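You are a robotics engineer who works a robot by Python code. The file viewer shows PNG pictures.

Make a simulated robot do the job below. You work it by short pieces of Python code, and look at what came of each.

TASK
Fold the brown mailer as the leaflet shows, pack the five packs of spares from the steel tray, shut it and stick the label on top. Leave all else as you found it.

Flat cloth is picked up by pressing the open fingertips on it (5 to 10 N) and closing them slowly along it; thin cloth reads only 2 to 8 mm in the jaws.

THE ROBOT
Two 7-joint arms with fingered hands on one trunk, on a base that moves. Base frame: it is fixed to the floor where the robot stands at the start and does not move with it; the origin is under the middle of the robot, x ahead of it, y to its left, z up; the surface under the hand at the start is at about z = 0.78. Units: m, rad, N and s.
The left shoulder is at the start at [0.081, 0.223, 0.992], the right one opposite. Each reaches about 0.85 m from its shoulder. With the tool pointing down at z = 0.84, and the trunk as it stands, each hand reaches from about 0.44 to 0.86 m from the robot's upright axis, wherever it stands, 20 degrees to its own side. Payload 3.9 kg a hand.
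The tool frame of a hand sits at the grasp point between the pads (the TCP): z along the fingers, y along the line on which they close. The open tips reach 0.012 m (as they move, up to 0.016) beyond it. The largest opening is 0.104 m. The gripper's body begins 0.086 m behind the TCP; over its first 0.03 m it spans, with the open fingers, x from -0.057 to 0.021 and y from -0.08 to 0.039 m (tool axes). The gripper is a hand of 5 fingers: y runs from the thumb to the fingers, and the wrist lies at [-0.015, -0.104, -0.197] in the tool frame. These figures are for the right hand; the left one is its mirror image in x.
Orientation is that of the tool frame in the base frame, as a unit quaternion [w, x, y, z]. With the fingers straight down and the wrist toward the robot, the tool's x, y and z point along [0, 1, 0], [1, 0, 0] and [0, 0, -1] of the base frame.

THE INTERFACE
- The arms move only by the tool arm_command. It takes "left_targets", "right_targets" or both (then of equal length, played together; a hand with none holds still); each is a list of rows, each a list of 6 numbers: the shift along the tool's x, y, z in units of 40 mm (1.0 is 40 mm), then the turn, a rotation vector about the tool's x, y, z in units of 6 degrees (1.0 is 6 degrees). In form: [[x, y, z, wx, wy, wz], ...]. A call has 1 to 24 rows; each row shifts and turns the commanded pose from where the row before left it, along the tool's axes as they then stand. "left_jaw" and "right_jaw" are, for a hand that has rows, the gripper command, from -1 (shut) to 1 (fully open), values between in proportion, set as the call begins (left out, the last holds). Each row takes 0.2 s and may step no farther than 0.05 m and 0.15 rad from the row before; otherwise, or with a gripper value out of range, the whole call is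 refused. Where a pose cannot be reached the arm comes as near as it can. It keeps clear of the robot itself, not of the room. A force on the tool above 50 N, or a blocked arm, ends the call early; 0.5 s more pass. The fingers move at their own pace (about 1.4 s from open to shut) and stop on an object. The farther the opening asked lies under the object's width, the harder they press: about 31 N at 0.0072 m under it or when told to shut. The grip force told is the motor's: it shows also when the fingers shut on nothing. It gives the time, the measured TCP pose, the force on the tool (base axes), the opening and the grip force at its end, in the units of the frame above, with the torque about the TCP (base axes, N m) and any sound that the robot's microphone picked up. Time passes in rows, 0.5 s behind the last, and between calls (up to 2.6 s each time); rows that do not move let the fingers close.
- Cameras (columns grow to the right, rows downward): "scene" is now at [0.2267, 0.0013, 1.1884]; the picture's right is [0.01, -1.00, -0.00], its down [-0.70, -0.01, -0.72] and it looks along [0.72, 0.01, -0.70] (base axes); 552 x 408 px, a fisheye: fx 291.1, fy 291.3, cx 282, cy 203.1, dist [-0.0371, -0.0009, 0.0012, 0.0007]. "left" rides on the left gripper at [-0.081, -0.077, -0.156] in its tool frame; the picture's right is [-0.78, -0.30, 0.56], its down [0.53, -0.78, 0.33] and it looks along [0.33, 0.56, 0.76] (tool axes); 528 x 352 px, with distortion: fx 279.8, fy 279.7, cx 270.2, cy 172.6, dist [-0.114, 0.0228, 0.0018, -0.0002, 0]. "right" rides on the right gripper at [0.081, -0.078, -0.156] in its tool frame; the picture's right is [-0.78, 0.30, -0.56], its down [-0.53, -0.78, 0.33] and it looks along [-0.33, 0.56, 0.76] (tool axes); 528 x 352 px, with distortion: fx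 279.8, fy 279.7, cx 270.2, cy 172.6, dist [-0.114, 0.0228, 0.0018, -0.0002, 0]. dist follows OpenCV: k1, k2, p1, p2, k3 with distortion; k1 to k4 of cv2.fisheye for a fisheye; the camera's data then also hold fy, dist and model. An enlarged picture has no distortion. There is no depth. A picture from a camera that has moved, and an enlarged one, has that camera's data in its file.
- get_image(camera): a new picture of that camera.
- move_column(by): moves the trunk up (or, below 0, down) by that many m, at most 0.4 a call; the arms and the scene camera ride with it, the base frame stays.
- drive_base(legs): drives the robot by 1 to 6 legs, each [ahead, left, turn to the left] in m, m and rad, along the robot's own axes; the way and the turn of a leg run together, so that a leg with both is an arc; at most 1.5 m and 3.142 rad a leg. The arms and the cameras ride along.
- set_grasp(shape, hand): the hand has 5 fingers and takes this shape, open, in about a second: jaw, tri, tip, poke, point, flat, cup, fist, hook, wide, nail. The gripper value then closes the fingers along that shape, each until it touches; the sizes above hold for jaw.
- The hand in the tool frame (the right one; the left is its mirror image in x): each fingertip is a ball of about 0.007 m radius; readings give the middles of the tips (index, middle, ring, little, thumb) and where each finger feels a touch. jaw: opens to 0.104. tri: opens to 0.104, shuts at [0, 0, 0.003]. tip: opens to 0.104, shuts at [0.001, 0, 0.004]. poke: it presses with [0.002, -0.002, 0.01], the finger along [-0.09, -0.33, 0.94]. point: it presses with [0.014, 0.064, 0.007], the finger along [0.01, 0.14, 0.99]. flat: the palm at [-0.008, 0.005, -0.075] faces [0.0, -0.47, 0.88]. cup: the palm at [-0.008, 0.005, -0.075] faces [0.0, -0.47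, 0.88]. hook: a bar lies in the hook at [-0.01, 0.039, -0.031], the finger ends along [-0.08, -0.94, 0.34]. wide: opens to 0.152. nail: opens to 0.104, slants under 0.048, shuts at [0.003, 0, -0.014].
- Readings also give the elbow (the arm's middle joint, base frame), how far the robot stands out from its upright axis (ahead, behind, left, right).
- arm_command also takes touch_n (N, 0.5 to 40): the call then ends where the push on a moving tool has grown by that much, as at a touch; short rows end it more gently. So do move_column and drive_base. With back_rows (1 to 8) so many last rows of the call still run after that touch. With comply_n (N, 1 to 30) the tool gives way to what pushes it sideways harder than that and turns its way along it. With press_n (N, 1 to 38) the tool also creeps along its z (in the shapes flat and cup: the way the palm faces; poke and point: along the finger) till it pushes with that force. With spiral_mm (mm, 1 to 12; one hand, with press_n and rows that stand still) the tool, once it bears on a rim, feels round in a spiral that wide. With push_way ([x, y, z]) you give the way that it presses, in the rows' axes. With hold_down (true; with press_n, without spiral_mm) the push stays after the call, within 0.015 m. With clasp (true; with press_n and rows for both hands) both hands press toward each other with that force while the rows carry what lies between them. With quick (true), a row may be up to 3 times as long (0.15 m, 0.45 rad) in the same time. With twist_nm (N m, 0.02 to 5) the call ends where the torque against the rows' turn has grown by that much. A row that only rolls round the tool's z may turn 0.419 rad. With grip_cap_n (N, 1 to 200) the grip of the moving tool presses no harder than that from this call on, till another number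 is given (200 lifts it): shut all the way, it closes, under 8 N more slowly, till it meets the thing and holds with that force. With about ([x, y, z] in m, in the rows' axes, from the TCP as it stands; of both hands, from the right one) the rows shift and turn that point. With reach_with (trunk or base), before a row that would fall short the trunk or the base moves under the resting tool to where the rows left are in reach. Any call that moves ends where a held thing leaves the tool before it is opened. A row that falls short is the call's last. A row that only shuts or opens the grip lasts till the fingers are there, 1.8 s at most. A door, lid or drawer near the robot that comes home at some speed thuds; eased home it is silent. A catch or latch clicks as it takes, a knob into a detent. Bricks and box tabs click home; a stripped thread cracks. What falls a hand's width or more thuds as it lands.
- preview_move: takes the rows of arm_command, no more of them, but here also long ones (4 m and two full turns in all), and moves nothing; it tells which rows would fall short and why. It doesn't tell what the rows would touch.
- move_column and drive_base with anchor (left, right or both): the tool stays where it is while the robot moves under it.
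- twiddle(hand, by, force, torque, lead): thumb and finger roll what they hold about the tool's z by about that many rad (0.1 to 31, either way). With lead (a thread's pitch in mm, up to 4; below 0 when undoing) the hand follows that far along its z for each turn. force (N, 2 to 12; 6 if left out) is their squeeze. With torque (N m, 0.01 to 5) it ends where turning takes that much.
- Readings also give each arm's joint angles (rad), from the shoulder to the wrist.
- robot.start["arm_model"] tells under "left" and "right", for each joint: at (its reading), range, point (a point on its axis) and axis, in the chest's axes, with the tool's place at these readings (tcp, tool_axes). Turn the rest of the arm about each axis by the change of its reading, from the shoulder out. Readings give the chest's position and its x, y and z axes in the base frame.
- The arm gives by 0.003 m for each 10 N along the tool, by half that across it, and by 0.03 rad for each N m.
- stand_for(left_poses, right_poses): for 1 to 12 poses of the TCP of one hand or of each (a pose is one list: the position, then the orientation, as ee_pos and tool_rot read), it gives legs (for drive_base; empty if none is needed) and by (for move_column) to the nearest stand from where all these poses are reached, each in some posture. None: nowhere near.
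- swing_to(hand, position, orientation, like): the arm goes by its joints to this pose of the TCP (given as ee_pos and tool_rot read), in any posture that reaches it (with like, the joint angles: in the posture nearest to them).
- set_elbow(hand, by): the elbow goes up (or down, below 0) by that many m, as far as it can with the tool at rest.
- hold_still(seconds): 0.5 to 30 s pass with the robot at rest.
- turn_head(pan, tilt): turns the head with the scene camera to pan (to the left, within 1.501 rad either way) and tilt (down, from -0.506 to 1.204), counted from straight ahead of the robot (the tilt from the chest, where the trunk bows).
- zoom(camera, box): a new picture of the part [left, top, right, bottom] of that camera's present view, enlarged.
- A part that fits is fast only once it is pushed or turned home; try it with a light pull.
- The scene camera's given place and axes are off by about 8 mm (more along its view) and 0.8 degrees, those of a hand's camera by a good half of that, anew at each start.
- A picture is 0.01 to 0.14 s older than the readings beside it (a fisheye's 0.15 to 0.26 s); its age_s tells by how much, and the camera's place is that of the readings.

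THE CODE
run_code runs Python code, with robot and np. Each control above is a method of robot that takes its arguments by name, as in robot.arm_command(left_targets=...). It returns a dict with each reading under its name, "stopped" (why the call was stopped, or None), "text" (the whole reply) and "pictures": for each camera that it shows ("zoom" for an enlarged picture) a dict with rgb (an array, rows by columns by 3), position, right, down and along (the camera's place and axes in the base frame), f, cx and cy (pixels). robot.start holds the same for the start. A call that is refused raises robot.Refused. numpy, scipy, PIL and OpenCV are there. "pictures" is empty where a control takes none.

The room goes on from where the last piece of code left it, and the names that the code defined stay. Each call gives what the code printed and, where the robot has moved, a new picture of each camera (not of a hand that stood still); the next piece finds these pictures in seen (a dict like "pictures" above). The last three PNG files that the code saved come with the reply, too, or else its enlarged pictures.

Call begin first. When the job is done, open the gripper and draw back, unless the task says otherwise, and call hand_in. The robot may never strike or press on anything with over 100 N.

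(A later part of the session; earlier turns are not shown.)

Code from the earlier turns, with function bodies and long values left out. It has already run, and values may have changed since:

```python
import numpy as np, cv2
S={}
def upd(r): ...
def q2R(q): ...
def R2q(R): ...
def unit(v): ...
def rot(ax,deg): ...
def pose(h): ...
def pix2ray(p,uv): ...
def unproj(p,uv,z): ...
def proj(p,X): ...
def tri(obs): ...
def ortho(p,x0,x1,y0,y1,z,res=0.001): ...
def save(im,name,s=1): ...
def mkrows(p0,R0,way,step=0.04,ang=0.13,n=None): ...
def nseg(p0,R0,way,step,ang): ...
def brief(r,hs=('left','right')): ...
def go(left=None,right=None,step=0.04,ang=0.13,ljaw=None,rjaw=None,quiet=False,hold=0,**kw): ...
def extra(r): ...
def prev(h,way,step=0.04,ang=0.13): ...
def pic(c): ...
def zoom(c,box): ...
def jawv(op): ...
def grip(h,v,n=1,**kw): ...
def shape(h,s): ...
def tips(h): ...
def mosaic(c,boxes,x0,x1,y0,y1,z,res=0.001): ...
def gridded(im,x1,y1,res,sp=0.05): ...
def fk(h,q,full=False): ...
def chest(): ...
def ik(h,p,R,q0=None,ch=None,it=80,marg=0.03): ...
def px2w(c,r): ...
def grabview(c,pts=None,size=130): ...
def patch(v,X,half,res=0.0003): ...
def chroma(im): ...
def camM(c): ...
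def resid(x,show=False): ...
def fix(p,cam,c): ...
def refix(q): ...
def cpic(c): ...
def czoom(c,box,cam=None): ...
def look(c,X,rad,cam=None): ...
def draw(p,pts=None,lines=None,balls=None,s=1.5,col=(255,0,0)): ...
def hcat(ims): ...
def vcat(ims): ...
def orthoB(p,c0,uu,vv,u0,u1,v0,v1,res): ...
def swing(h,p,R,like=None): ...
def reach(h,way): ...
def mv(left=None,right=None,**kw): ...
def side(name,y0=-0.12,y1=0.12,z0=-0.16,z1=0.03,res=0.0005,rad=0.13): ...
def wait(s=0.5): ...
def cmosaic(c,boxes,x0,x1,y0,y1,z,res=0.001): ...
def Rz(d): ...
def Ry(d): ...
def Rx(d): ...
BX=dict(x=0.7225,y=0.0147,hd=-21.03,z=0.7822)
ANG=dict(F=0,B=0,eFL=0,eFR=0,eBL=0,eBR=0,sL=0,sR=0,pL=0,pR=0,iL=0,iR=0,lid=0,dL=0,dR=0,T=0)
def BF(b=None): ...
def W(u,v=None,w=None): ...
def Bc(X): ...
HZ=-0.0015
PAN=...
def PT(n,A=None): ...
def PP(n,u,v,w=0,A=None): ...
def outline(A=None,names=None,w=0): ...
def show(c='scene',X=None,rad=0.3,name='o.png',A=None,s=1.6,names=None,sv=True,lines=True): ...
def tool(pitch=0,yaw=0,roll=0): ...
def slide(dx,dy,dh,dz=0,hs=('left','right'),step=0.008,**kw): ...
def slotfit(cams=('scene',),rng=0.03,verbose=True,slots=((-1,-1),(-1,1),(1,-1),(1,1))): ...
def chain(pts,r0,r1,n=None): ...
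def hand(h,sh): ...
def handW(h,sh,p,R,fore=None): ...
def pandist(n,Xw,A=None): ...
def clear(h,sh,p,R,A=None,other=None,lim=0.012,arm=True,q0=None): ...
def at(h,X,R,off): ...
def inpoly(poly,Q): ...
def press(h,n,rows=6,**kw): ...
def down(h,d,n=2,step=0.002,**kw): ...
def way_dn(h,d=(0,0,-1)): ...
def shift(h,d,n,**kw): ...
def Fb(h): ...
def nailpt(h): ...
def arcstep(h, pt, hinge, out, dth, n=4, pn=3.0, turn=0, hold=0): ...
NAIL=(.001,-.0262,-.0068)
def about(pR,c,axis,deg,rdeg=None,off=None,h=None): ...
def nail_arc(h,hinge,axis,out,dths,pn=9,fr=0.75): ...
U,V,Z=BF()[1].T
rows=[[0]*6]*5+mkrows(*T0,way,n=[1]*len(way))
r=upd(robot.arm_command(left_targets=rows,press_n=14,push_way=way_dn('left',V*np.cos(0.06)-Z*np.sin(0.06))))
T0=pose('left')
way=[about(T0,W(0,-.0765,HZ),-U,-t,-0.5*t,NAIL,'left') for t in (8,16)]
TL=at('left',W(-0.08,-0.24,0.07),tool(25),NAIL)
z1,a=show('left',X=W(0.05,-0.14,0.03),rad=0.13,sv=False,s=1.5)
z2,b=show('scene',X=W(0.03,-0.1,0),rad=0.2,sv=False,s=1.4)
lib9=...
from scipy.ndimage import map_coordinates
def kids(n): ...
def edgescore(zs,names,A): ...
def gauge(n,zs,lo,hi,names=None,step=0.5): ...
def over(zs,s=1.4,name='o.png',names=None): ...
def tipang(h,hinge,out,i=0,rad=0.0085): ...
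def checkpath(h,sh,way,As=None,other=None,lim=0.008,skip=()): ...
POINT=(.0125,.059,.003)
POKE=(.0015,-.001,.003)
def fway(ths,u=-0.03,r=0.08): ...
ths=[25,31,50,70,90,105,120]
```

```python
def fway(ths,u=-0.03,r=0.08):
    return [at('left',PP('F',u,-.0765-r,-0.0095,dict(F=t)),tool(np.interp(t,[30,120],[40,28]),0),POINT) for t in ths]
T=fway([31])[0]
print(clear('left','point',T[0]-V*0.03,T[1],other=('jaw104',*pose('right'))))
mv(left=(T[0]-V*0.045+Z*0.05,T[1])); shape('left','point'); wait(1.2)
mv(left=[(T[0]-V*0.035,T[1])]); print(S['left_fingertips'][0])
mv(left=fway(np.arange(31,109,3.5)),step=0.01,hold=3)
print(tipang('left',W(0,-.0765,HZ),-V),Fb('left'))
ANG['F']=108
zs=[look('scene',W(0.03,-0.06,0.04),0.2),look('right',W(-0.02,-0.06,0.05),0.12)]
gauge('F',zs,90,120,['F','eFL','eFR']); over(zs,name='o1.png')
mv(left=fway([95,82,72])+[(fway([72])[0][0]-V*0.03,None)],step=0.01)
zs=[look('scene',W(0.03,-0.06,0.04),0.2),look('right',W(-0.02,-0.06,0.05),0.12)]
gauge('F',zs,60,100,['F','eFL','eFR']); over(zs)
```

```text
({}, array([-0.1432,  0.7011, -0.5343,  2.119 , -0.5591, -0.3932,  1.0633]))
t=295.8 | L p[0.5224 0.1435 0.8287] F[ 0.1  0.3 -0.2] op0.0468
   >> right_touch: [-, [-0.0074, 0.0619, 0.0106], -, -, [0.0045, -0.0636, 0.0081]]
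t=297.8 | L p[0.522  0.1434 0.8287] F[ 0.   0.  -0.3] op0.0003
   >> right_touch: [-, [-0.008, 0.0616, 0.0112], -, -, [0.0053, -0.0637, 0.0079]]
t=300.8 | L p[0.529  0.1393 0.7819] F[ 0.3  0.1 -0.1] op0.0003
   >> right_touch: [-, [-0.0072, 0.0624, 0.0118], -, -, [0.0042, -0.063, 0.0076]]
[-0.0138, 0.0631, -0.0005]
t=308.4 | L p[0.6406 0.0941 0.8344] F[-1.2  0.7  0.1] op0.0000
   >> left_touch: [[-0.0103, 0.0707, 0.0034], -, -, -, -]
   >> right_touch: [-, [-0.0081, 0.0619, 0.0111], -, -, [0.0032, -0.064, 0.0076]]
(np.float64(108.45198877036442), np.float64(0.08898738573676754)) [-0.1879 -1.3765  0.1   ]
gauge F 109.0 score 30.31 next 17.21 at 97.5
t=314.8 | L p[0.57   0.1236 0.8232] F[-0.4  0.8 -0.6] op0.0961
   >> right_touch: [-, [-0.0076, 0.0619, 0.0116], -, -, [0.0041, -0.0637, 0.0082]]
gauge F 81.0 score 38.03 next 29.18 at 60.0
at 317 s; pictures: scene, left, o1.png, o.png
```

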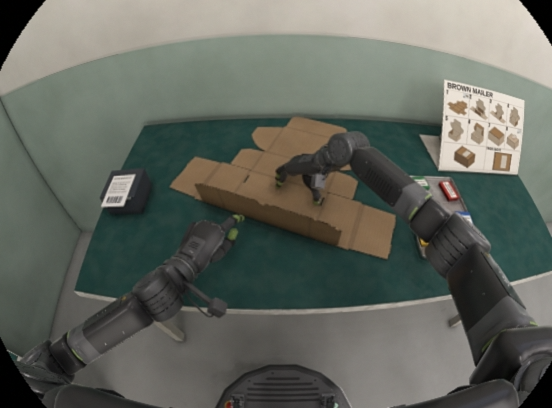

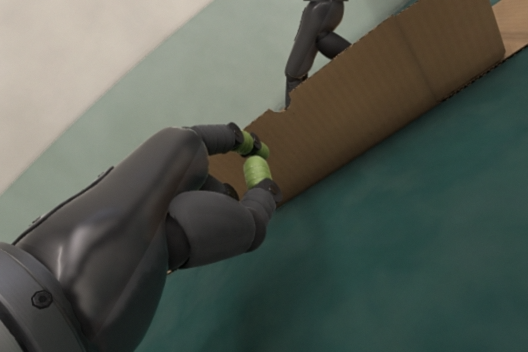

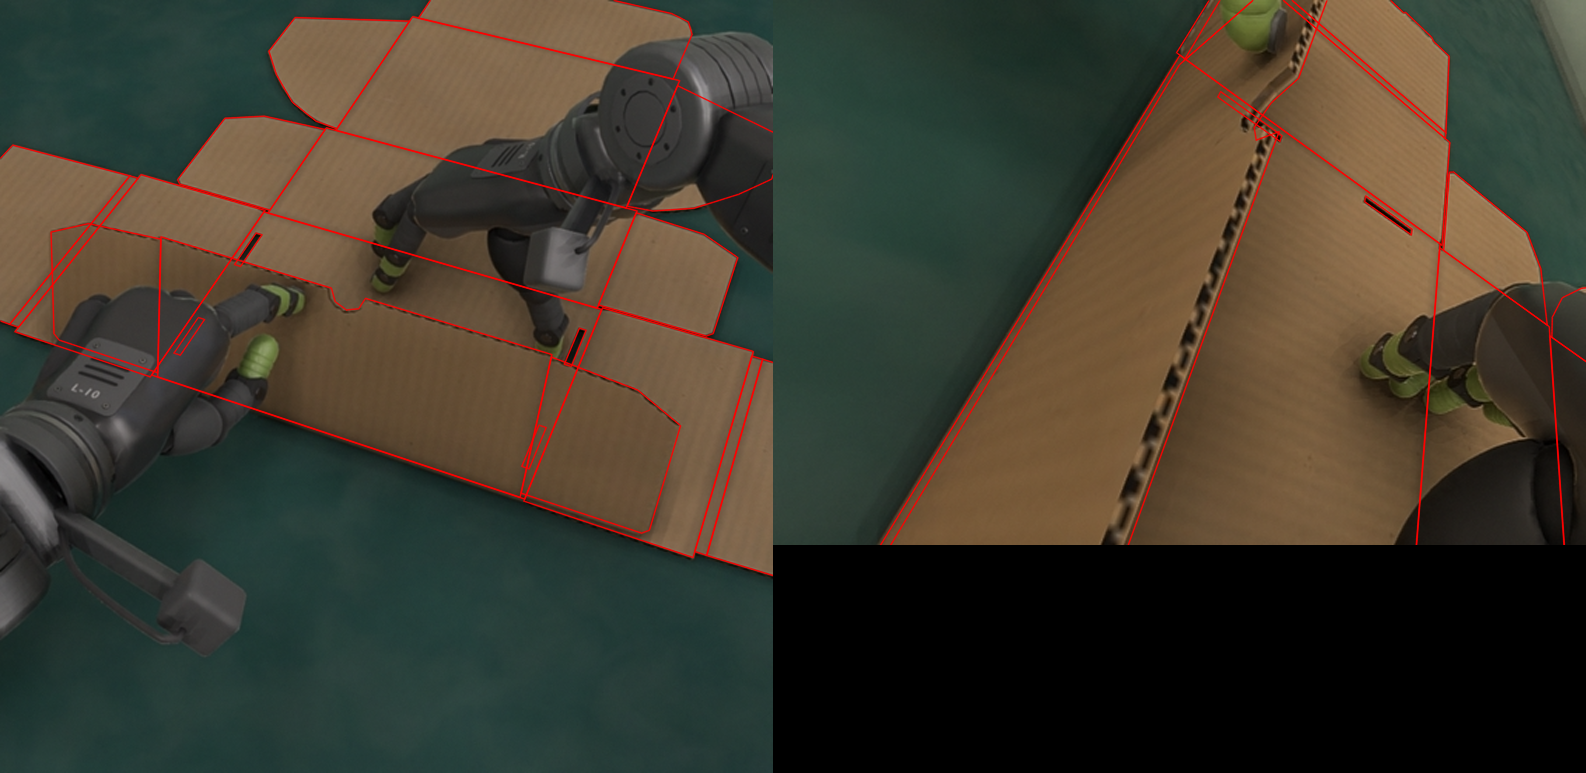

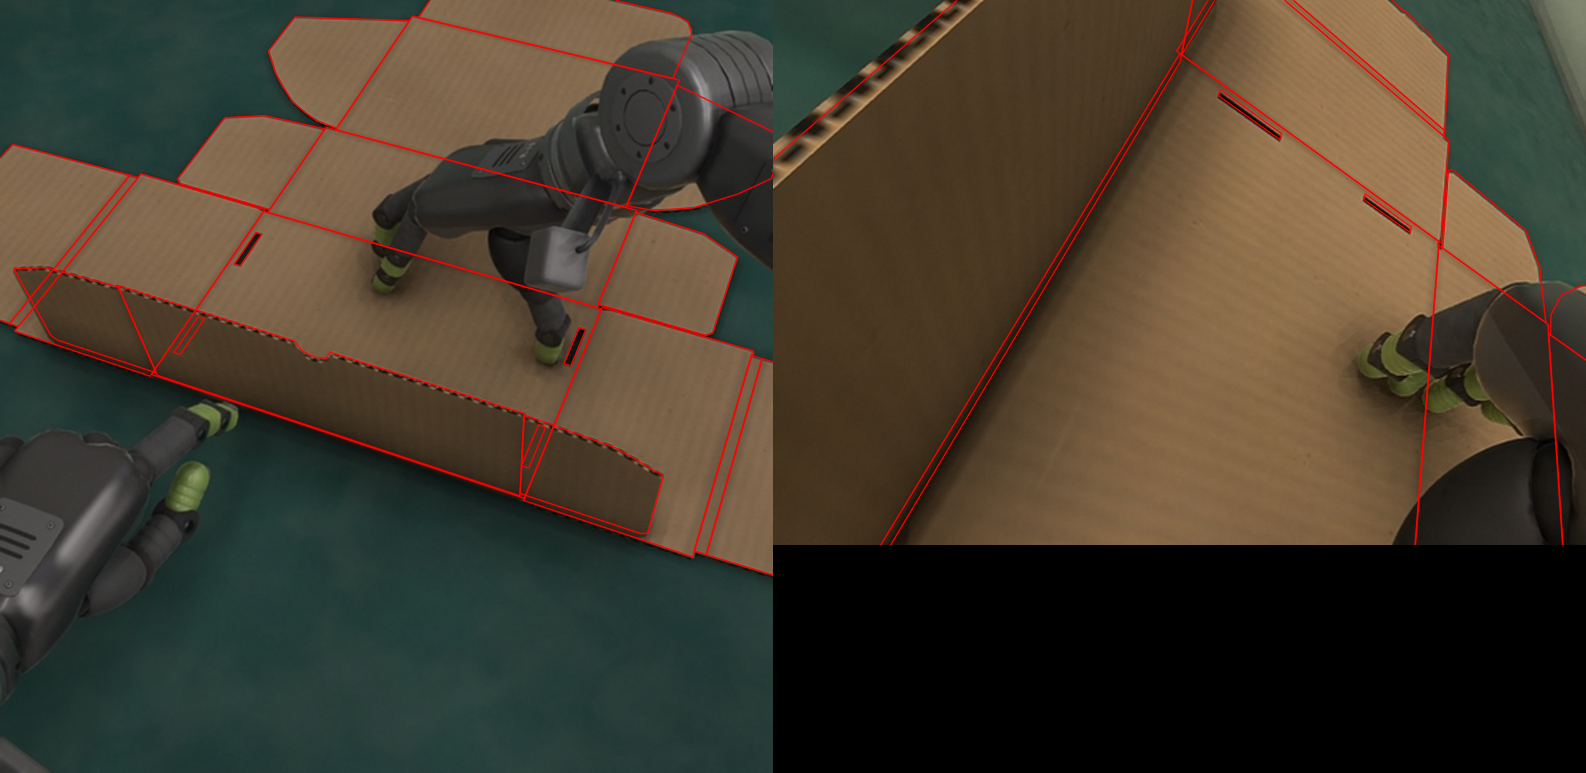

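```python
mv(left=fway([75,82,88,94,100,105,109,112,114.5]),step=0.01,hold=3)
print(tipang('left',W(0,-.0765,HZ),-V),Fb('left'))
mv(left=fway([100,88,78])+[(fway([78])[0][0]-V*0.03,None)],step=0.01)
zs=[look('scene',W(0.03,-0.06,0.04),0.2),look('left',W(0.05,-0.07,0.05),0.14)]
gauge('F',zs,70,100,['F','eFL','eFR']); over(zs)
pr,Rr=pose('right'); mv(right=[(pr+[0,0,0.13],None),(W(0.26,0.0,0.16),tool(10,50))])
shape('left','jaw')
```

```text
t=322.6 | L p[0.6479 0.0917 0.8333] F[-1.8  0.4 -0.4] op0.0961
   >> left_touch: [[-0.0109, 0.0701, 0.0051], -, -, -, -]
   >> right_touch: [-, [-0.0079, 0.062, 0.0109], -, -, [0.0051, -0.0629, 0.008]]
(np.float64(113.38353726952744), np.float64(0.08802020347826968)) [ 0.3188 -1.8161 -0.4   ]
t=325.7 | L p[0.5767 0.1205 0.8279] F[ 0.1 -0.3 -0.1] op0.0001
   >> right_touch: [-, [-0.0084, 0.0612, 0.0107], -, -, [0.0051, -0.0643, 0.0078]]
gauge F 85.5 score 42.10 next 24.22 at 81.0
t=332.7 | R p[ 0.6312 -0.2303  0.9354] F[-0.4  0.7  0.4] op0.1029
   off right 0.0083 m 1.9 deg
t=333.6 | L p[0.5762 0.1187 0.8268] F[-0.7 -0.6  0.3] op0.0964
at 334 s; pictures: scene, right, left, o.png
```

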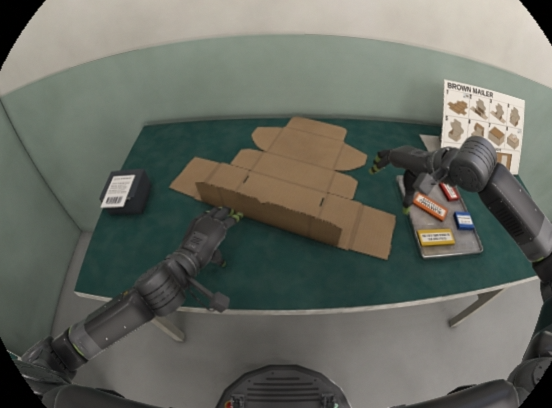

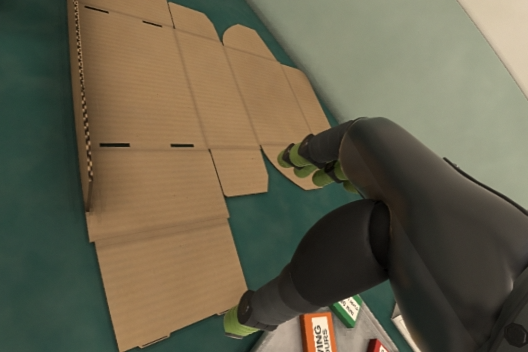

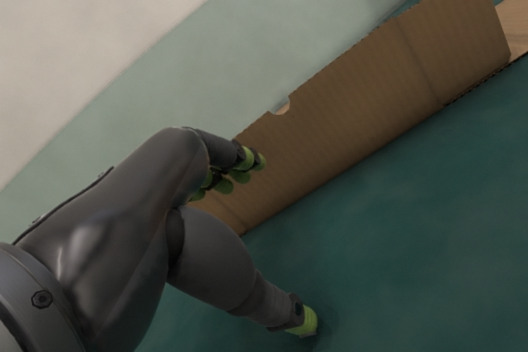

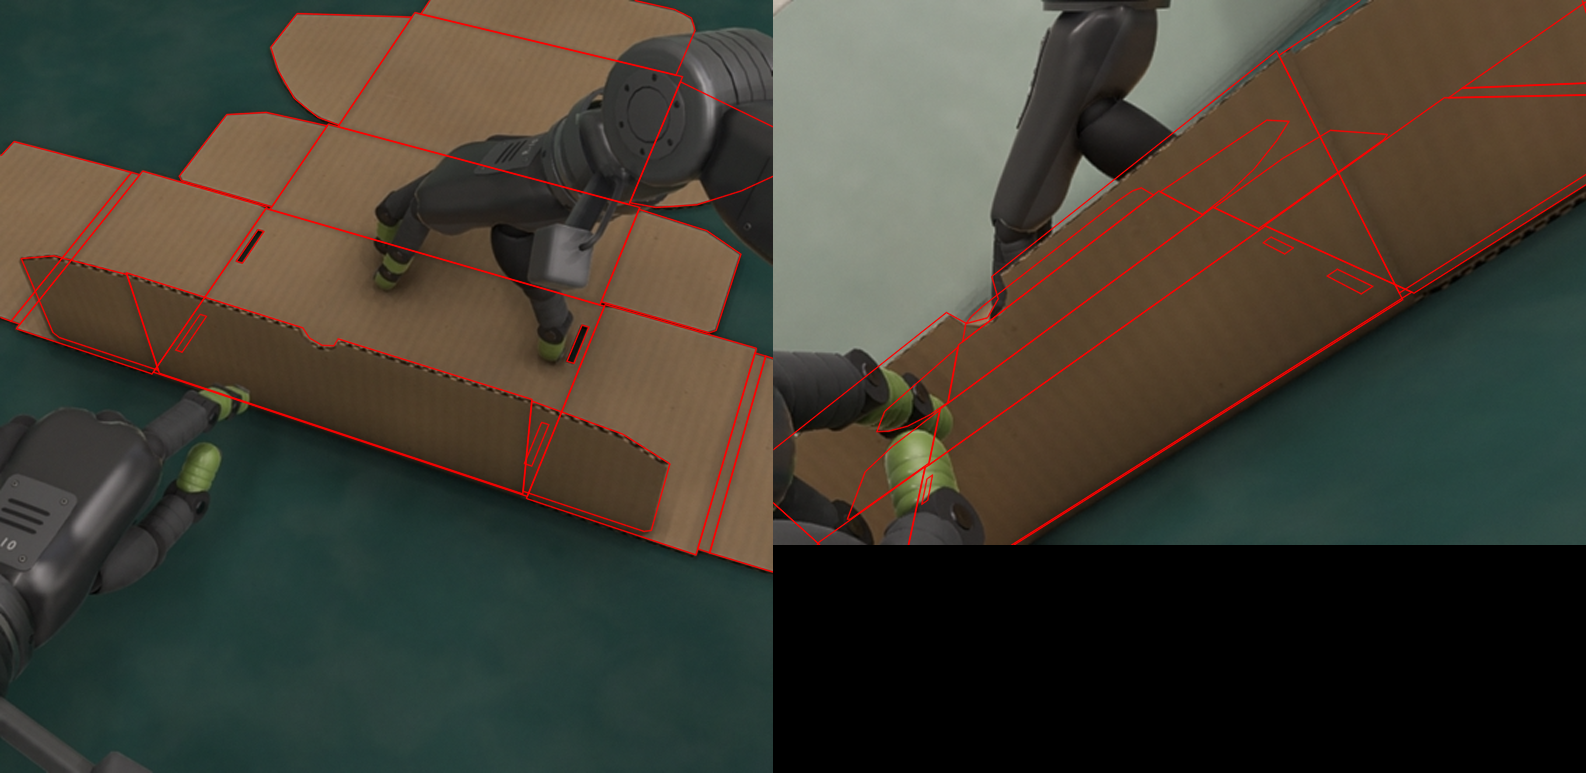

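```python
slotfit(('scene','right'))
U,V,Z=BF()[1].T
G=(PP('F',-0.015,-.0765-0.062,-0.0015),tool(-(90-ANG['F'])*-1*0+0))
# tool z along the wall, pointing at the crease
Rg=tool(90-ANG['F']); G=(G[0],Rg); print(Bc(G[0]),Bc(G[0]+Rg[:,2]*0.062))
print(clear('left','jaw40',*G))
pl,Rl=pose('left')
mv(left=[(pl+Z*0.08-V*0.01,None),(G[0]-Rg[:,2]*0.07,Rg)],ljaw=jawv(0.045))
mv(left=G,step=0.015)
r=grip('left',-1,n=8,grip_cap_n=16); print(S['left_fingertips'],S['left_finger_force'])
z,_=show(X=W(0,-0.03,0.03),rad=0.22)
```

```text
slotfit n=6  x=0.7277 y=0.0121 hd=-22.61  (d -0.0002 0.0001 -0.12) res 0.0002
[-0.015  -0.0814  0.0603] [-0.015  -0.0765 -0.0015]
({}, array([ 0.9025,  0.4823, -0.9842,  1.7808,  0.5518, -1.2575,  0.6337]))
t=335.9 | L p[0.6552 0.0607 0.9133] F[-1.  -0.4  0.6] op0.0445
t=338.0 | L p[0.6563 0.0584 0.8431] F[ 0.3 -0.6 -0.3] op0.0445
t=341.3 | L p[0.6564 0.0583 0.8435] F[ 0.8  0.5 -0.5] op0.0002
   >> left_touch: [[-0.0068, -0.0024, 0.0041], [0.0111, -0.0019, 0.0034], [0.0281, -0.0032, 0.0013], [0.0427, -0.0046, -0.0121], [0.0001, -0.0047, 0.0025]]
[[-0.0057, 0.0033, 0.0039], [0.0112, 0.0034, 0.0039], [0.0276, 0.002, 0.0016], [0.0432, 0.0011, -0.0119], [0.0002, -0.0096, 0.0035]] 16.2
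at 341 s; pictures: scene, left, o.png
```

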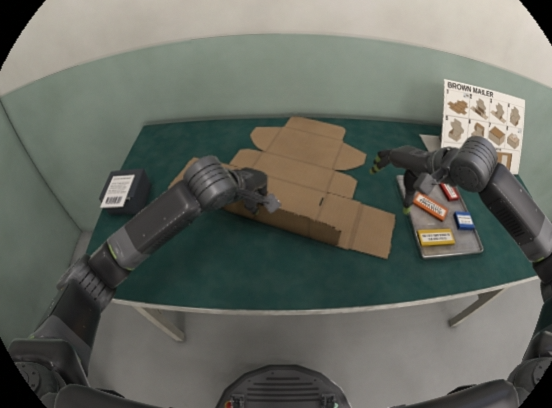

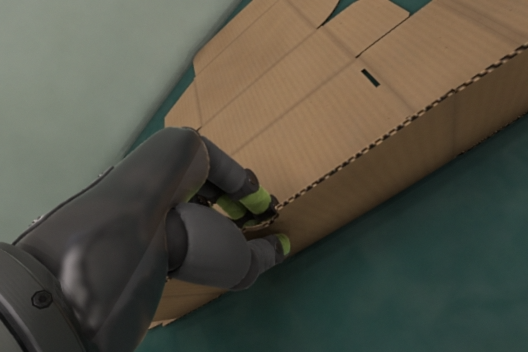

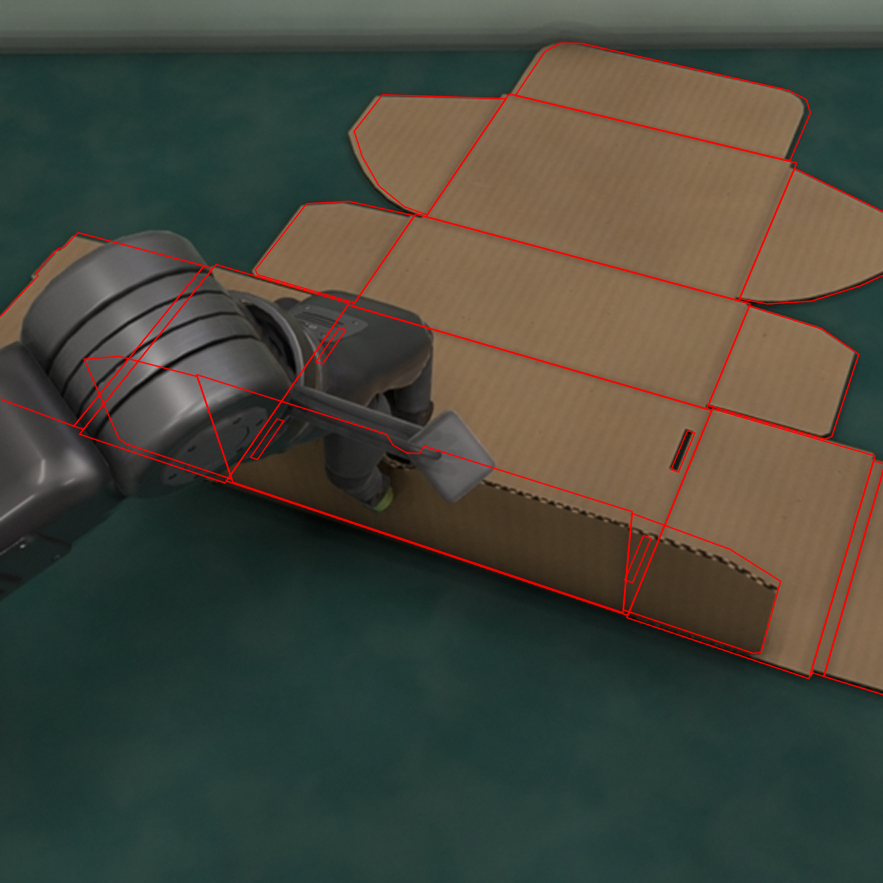

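```python
r=slide(-0.055,0.004,9,dz=0.003,hs=('left',),step=0.01)
slotfit(('scene','right'))
r=slide(0.61-BX['x'],0.02-BX['y'],0-BX['hd'],hs=('left',),step=0.01)
slotfit(('scene','right')); print(S['left_joint angles'],S['left_elbow'])
z,_=show(X=W(0,0.03,0.03),rad=0.33)
```

```text
t=343.5 | L p[0.5942 0.0502 0.8483] F[ 0.9  0.8 -0.8] op0.0002
   >> left_touch: [[-0.0071, -0.0012, 0.0032], [0.0092, -0.0017, 0.0041], [0.0267, -0.0028, 0.0012], -, [0.0006, -0.0049, 0.0023]]
slotfit n=4  x=0.6746 y=0.0213 hd=-10.24  (d 0.0018 0.0052 3.36) res 0.0014
t=346.0 | L p[0.526  0.033  0.8478] F[-0.1  0.1 -1. ] op0.0002
   >> left_touch: [[-0.0046, -0.0013, 0.0037], [0.0111, -0.0021, 0.0048], [0.0263, -0.004, 0.0007], -, [-0.0001, -0.0037, 0.0016]]
slotfit n=4  x=0.6103 y=0.0212 hd=0.79  (d 0.0003 0.0012 0.79) res 0.0012
[0.703, 0.365, -1.065, 2.208, 0.124, -1.813, 1.086] [0.3514, 0.3221, 0.9053]
at 346 s; pictures: scene, left, o.png
```

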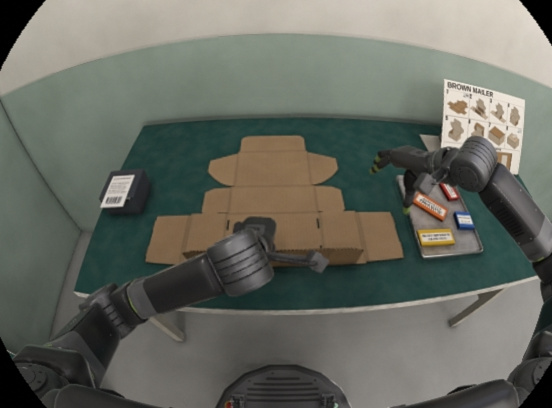

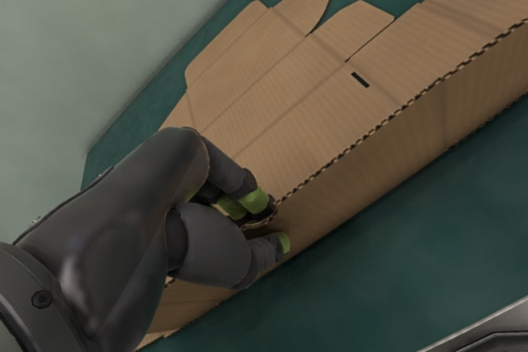

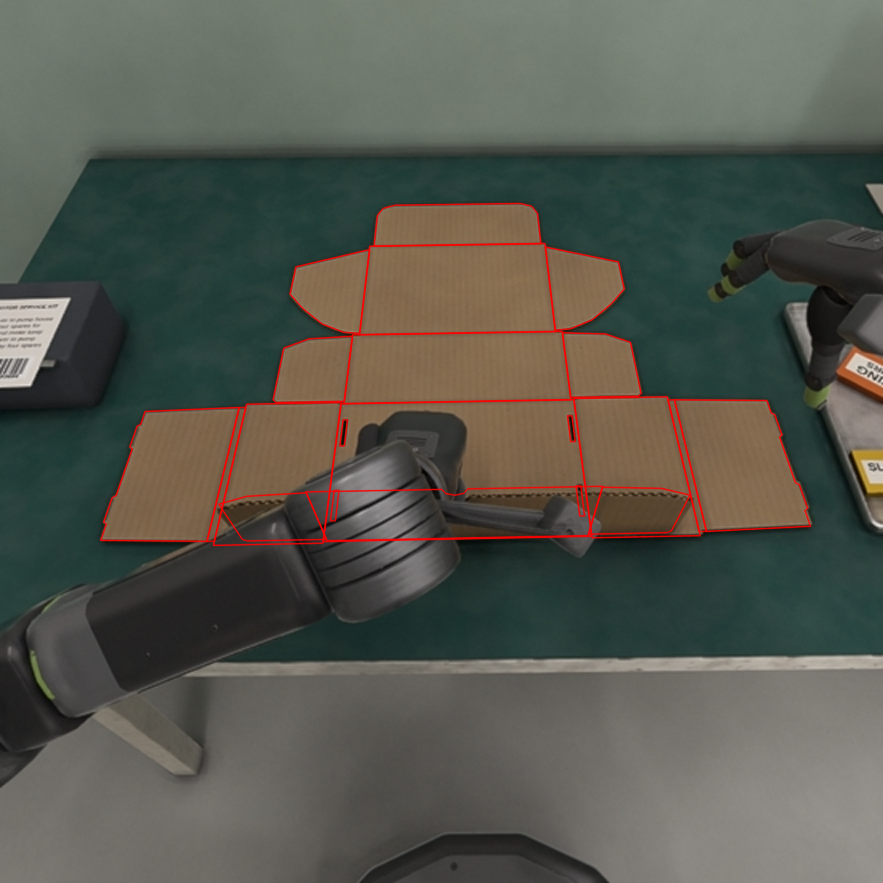

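```python
U,V,Z=BF()[1].T
G0=pose('left'); print(Bc(G0[0]))
def tipbase(th,relax):
    # front crease rides on the base; the wall lags by 'relax' degrees
    c=W(0,.0765,HZ); Q=rot(-U,th); f0=W(0,-.0765,HZ)+Z*0.003; f=c+Q@(f0-c); Q2=rot(-U,th-relax)
    return (f+Q2@(G0[0]-f0),Q2@G0[1])
for th,rl in ((20,10),(35,15),(45,20),(55,22),(62,22)):
    T=tipbase(th,rl); q,e,_=ik('left',*T); print(th,T[0],np.round(q,2),round(e,4),reach('left',T))
# temporary tilted model for clearances
_PT=PT; TILT=[0]
def PT(n,A=None):
    if n=='base' and TILT[0]:
        R=rot([-1,0,0],TILT[0]); c=np.array([0,.0765,HZ]); return R,c-R@c
    return _PT(n,A)
for (u,v,pit,yaw) in ((0.10,0.125,10,80),(0.10,0.125,20,85),(0.10,0.125,0,90)):
    HR=at('right',W(u,v,0.007),tool(pit,yaw),POKE)
    for th,rl in ((45,20),(55,22)):
        TILT[0]=th
        print(u,v,pit,yaw,th,clear('right','jaw0',*HR,A=dict(B=th,F=85-rl+10),other=('jaw0',*tipbase(th,rl)),lim=0.02))
TILT[0]=0
```

```text
[-0.0129 -0.0841  0.0648]
20 [0.5474 0.0333 0.9003] [ 0.85  0.27 -0.88  2.09  0.43 -1.97  0.99] 0.0 True
35 [0.5775 0.0337 0.9338] [ 1.07  0.27 -0.88  1.86  0.75 -1.97  1.02] 0.0 True
45 [0.6004 0.034  0.9524] [ 1.16  0.24 -0.86  1.69  0.85 -1.97  0.97] 0.0001 True
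55 [0.6294 0.0344 0.9658] [ 1.27  0.19 -0.86  1.41  0.96 -1.97  0.86] 0.0 True
62 [0.6523 0.0347 0.9714] [ 1.36  0.12 -0.87  1.13  1.01 -1.96  0.75] 0.0 True
0.1 0.125 10 80 45 ({'B:f0': 0.2, 'B:f3': 16.2, 'B:f1': 0.9, 'B:thumb': -1.2, 'B:f2': 4.0, 'lid:f2': 14.1, 'lid:f3': 16.3, 'eFR:bar': 9.2, 'eFR:cam': -4.3, 'eBR:f0': 16.9, 'eBR:f3': 19.3, 'eBR:f1': 12.4, 'eBR:thumb': 2.8, 'eBR:f2': 11.9, 'dR:f2': 17.1, 'dR:f3': 17.1, 'table:f0': 3.2, 'table:f3': 19.2, 'table:f1': 3.9, 'table:thumb': 1.8, 'table:f2': 7.0}, array([ 1.1421,  0.2801, -1.0031,  0.7335,  1.7361, -1.1464, -1.2763]))
0.1 0.125 10 80 55 ({'B:f0': 0.2, 'B:f3': 16.2, 'B:f1': 0.9, 'B:thumb': -1.2, 'B:f2': 4.0, 'lid:f2': 14.1, 'lid:f3': 16.3, 'eFR:bar': 2.8, 'eFR:cam': -16.6, 'eBR:f0': 16.9, 'eBR:f3': 19.3, 'eBR:f1': 12.4, 'eBR:thumb': 2.8, 'eBR:f2': 11.9, 'dR:f2': 17.1, 'dR:f3': 17.1, 'table:f0': 3.2, 'table:f3': 19.2, 'table:f1': 3.9, 'table:thumb': 1.8, 'table:f2': 7.0}, array([ 1.1421,  0.2801, -1.0031,  0.7335,  1.7361, -1.1464, -1.2763]))
0.1 0.125 20 85 45 ({'B:f0': 1.5, 'B:f3': 16.8, 'B:f1': 1.7, 'B:thumb': -2.4, 'B:f2': 4.9, 'lid:f2': 14.7, 'lid:f3': 17.0, 'eBR:f2': 13.8, 'eBR:f1': 13.5, 'eBR:thumb': 2.5, 'eBR:f0': 16.8, 'dR:f2': 18.3, 'dR:f3': 18.0, 'table:f0': 4.5, 'table:f3': 19.8, 'table:f1': 4.7, 'table:thumb': 0.6, 'table:f2': 7.9}, array([ 1.1474,  0.2213, -0.9215,  0.5026,  1.9128, -1.2594, -1.5817]))
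0.1 0.125 20 85 55 ({'B:f0': 1.5, 'B:f3': 16.8, 'B:f1': 1.7, 'B:thumb': -2.4, 'B:f2': 4.9, 'lid:f2': 14.7, 'lid:f3': 17.0, 'eBR:f2': 13.8, 'eBR:f1': 13.5, 'eBR:thumb': 2.5, 'eBR:f0': 16.8, 'sR:cam': 16.7, 'pR:cam': 14.8, 'iR:cam': 13.8, 'dR:f2': 18.3, 'dR:f3': 18.0, 'table:f0': 4.5, 'table:f3': 19.8, 'table:f1': 4.7, 'table:thumb': 0.6, 'table:f2': 7.9}, array([ 1.1474,  0.2213, -0.9215,  0.5026,  1.9128, -1.2594, -1.5817]))
0.1 0.125 0 90 45 ({'B:f0': -1.0, 'B:f3': 15.0, 'B:f1': -0.0, 'B:thumb': -0.0, 'B:f2': 3.0, 'lid:f2': 14.0, 'lid:f3': 15.1, 'eFR:cam': 5.8, 'eBR:f2': 16.3, 'eBR:f1': 14.2, 'eBR:thumb': 3.6, 'eBR:f0': 15.8, 'dR:f2': 19.5, 'table:f0': 2.0, 'table:f3': 18.0, 'table:f1': 3.0, 'table:thumb': 3.0, 'table:f2': 6.0}, array([ 1.2598,  0.1323, -1.0712,  0.4899,  1.6541, -1.3011, -1.4164]))
0.1 0.125 0 90 55 ({'B:f0': -1.0, 'B:f3': 15.0, 'B:f1': -0.0, 'B:thumb': -0.0, 'B:f2': 3.0, 'lid:f2': 14.0, 'lid:f3': 15.1, 'eFR:bar': -7.0, 'eFR:cam': -18.0, 'eFR:fore': 12.0, 'eBR:f2': 16.3, 'eBR:f1': 14.2, 'eBR:thumb': 3.6, 'eBR:f0': 15.8, 'dR:f2': 19.5, 'table:f0': 2.0, 'table:f3': 18.0, 'table:f1': 3.0, 'table:thumb': 3.0, 'table:f2': 6.0}, array([ 1.2598,  0.1323, -1.0712,  0.4899,  1.6541, -1.3011, -1.4164]))
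at 346 s; pictures: scene
```

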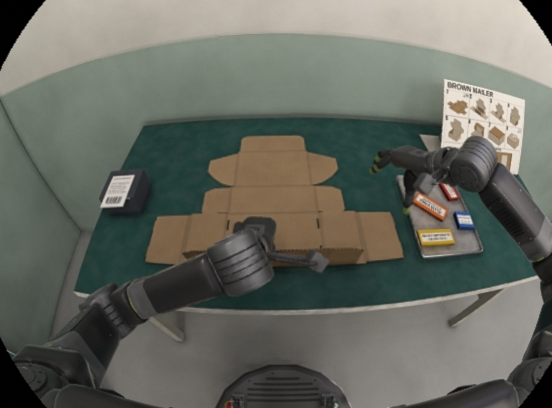

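```python
HR=at('right',W(0.095,0.125,0.0085),tool(12,80),(0,-.004,.003))
for th,rl in ((30,13),(55,22)):
    TILT[0]=th; print(clear('left','jaw0',*tipbase(th,rl),A=dict(B=th,F=85-rl+10),other=('jaw0',*HR),lim=0.03)[0])
TILT[0]=0
print(clear('right','jaw0',*HR,lim=0.004))
mv(right=[(HR[0]+Z*0.08,HR[1]),(HR[0]+Z*0.01,HR[1])],rjaw=-1)
down('right',0.02); press('right',16,hold_down=True,push_way=way_dn('right'))
mv(left=[tipbase(t,t*13/30) for t in (5,10,15,20,25,30)],step=0.008)
print(Fb('left'))
TILT[0]=30; ANG['B']=30; ANG['F']=76
z,_=show(X=W(0,0.03,0.05),rad=0.33)
```

```text
{'F:f0': -4.4, 'F:f3': -7.6, 'F:f1': -7.2, 'F:thumb': 11.6, 'F:f2': -7.3}
{'F:f0': -4.8, 'F:f3': -8.0, 'F:f1': -7.5, 'F:thumb': 11.1, 'F:f2': -7.5}
({'B:f1': 3.2, 'B:thumb': 0.7, 'B:f0': 2.6, 'table:thumb': 3.7}, array([ 1.1309,  0.2798, -0.9936,  0.7452,  1.7594, -1.1329, -1.2854]))
t=348.5 | R p[ 0.738  -0.0671  0.8049] F[-0.1 -0.1  0.4] op0.0574
   >> left_touch: [[-0.0047, -0.0009, 0.004], [0.0102, -0.002, 0.0039], [0.0264, -0.0032, -0.0003], -, [0.0, -0.0036, 0.0016]]
t=350.3 | R p[ 0.7385 -0.0673  0.799 ] F[0.8 0.5 0.9] op0.0218 STOP:stopped in row 5 (right hand): the force on the tool changed by as much as was asked; the commanded pose now lies on the row's line, as far along as the tool got
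   off right 0.0141 m 0.1 deg
   >> left_touch: [[-0.0051, 0.0, 0.0043], [0.0101, -0.0025, 0.004], [0.0267, -0.0025, 0.0008], -, [-0.0001, -0.0043, 0.0024]]
t=352.2 | R p[ 0.7383 -0.0625  0.7901] F[ 1.3  4.4 12.2] op0.0209
   >> left_touch: [[-0.0062, 0.0005, 0.0037], [0.01, -0.0019, 0.0038], [0.0272, -0.0033, -0.0001], -, [0.0005, -0.0033, 0.002]]
   >> right_touch: [-, [-0.0062, -0.0086, 0.0052], -, -, -]
t=355.9 | L p[0.5674 0.0337 0.9244] F[ 0.9 -1.7 -3.9] op0.0002
   >> left_touch: [[-0.0061, 0.0004, 0.0052], [0.0104, -0.0007, 0.0051], [0.0269, -0.0026, -0.0002], -, [-0.0003, -0.0022, 0.0032]]
   >> right_touch: [[0.0047, 0.0317, 0.0068], [-0.0054, -0.0102, 0.004], -, -, -]
[ 1.7123  0.8764 -3.9   ]
at 357 s; pictures: scene, right, left, o.png
```

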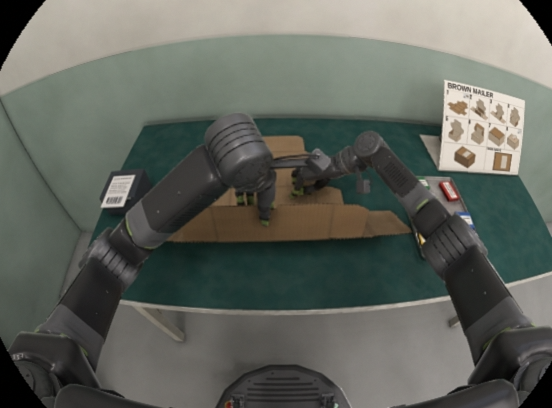

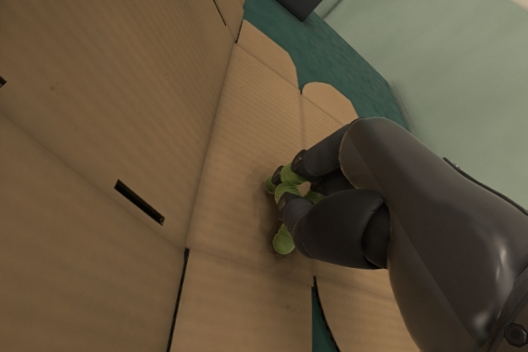

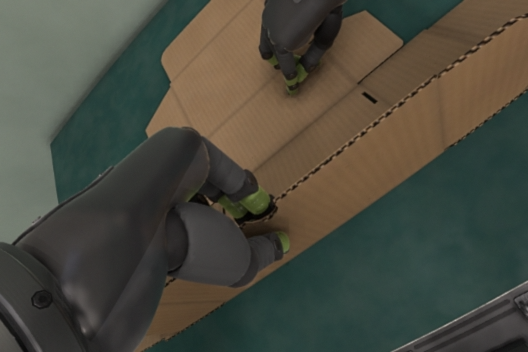

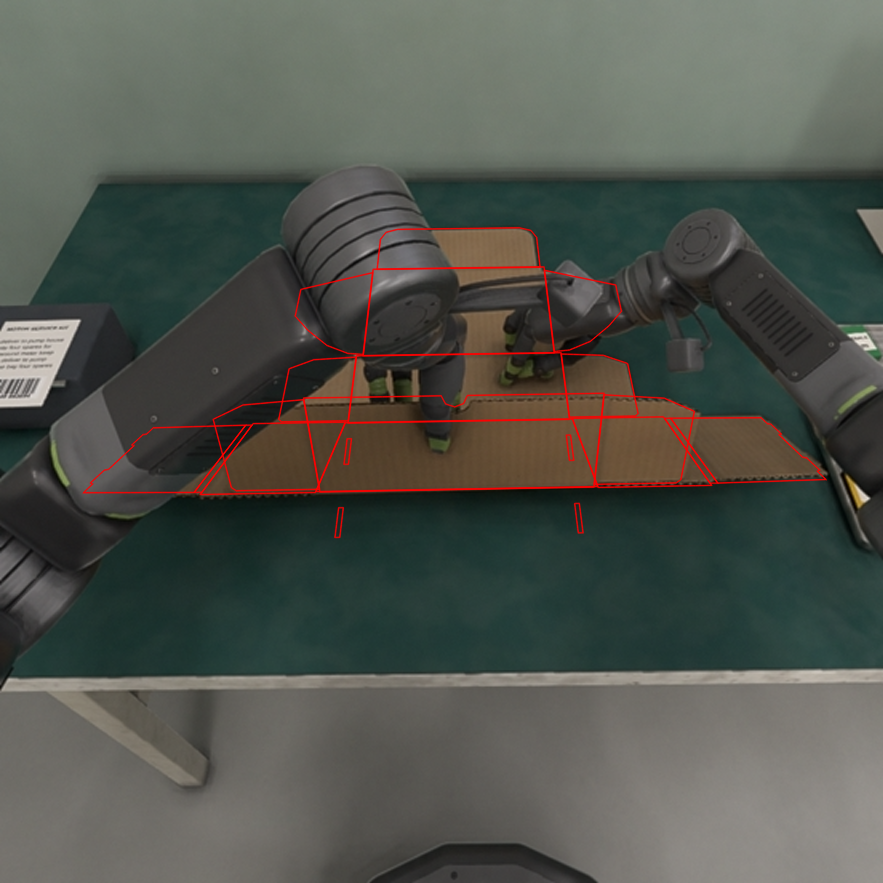

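```python
rl=lambda t: np.interp(t,[0,30,55,62],[0,13,22,23])
mv(left=[tipbase(t,rl(t)) for t in (35,40,45,50,54,58)],step=0.008,hold=2)
print(Fb('left'),Fb('right'))
TILT[0]=58; ANG['B']=58; ANG['F']=72
z,_=show(X=W(0,0.03,0.08),rad=0.33,name='o1.png')
mv(left=[tipbase(t,k) for t,k in ((50,17),(42,12),(35,7),(30,5))],step=0.008,hold=2)
print(Fb('left'),Fb('right'))
```

```text
t=363.1 | L p[0.6376 0.0334 0.9669] F[-0.5  0.8 -2.6] op0.0002
   >> left_touch: [[-0.0056, 0.0011, 0.0039], [0.0108, -0.0009, 0.0038], [0.0267, -0.0025, -0.0005], [0.0418, -0.0049, -0.0123], [0.0003, -0.0032, 0.0017]]
   >> right_touch: [[0.0064, 0.0319, 0.008], [-0.006, -0.011, 0.0029], -, -, -]
[-0.8068 -0.4889 -2.6   ] [-2.8831  1.24   15.6   ]
t=368.1 | L p[0.5769 0.031  0.9222] F[ 0.1 -4.4 -0.2] op0.0002
   off left 0.0032 m 0.5 deg
   >> left_touch: [[-0.0067, 0.0012, 0.0045], [0.0107, -0.0008, 0.0038], [0.0266, -0.0025, -0.0001], -, [0.0003, -0.0033, 0.0023]]
   >> right_touch: [[0.006, 0.0321, 0.0083], [-0.0052, -0.0115, 0.0032], -, -, -]
[ 4.401   0.0392 -0.2   ] [-3.3983  0.147  16.1   ]
at 368 s; pictures: scene, left, o1.png
```

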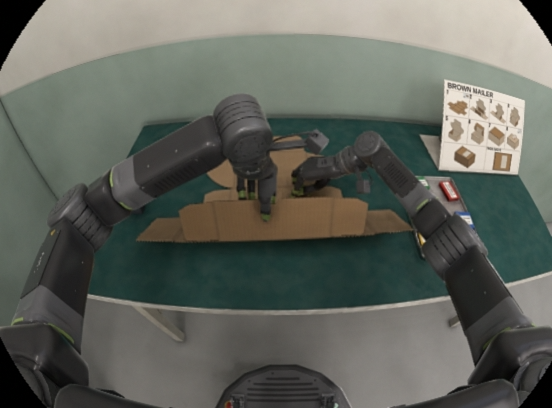

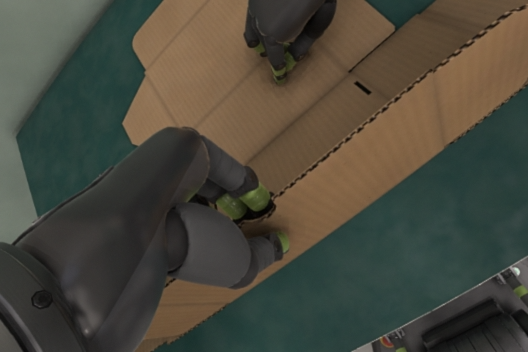

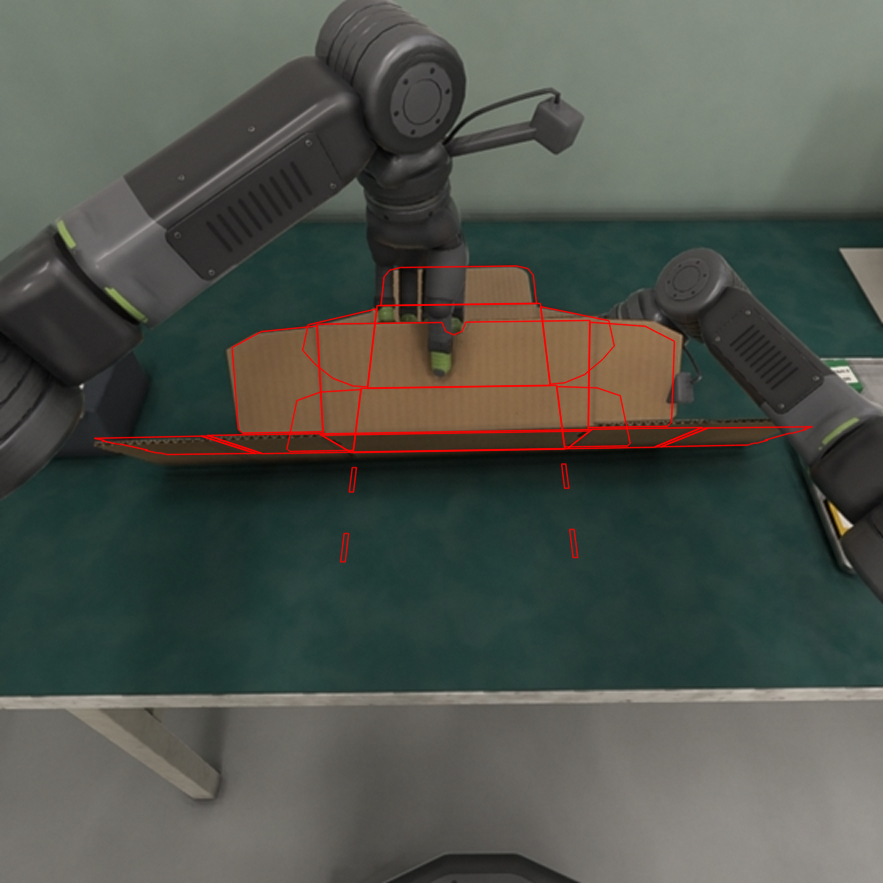

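```python
pr,Rr=pose('right')
mv(right=[(pr+Z*0.03,None),(pr+Z*0.12+U*0.08,None),(W(0.33,0.0,0.2),tool(10,55))])
mv(left=[tipbase(t,k) for t,k in ((24,4),(18,3),(12,2),(6,1),(0,0))],step=0.008,hold=2)
print(Fb('left'))
TILT[0]=0; ANG['B']=26; ANG['F']=80
slotfit(('scene','right'))
zs=[look('scene',W(0,0.1,0.05),0.3),look('right',W(0.0,0.15,0.05),0.22)]
gauge('B',zs,5,45,['eBL','eBR','dL','dR','T']); over(zs)
```

```text
t=374.0 | R p[ 0.6138 -0.3087  0.9769] F[-0.2  0.1  0.1] op0.0203
   off right 0.0062 m 0.9 deg
   >> left_touch: [[-0.0065, -0.0002, 0.0043], [0.0101, -0.0023, 0.004], [0.0273, -0.0041, -0.001], -, [0.0002, -0.003, 0.0027]]
t=378.9 | L p[0.5258 0.0332 0.8485] F[-0.6 -0.7  0.5] op0.0002
   >> left_touch: [[-0.005, -0.0004, 0.0041], [0.0102, -0.0021, 0.0036], [0.027, -0.0043, 0.0004], -, [-0.0003, -0.0043, 0.0027]]
[ 0.6916 -0.6096  0.5   ]
slotfit n=5  x=0.6065 y=0.0224 hd=2.13  (d -0.0038 0.0012 1.34) res 0.0011
gauge B 27.5 score 147.73 next 84.55 at 32.0
at 385 s; pictures: scene, right, left, o.png
```

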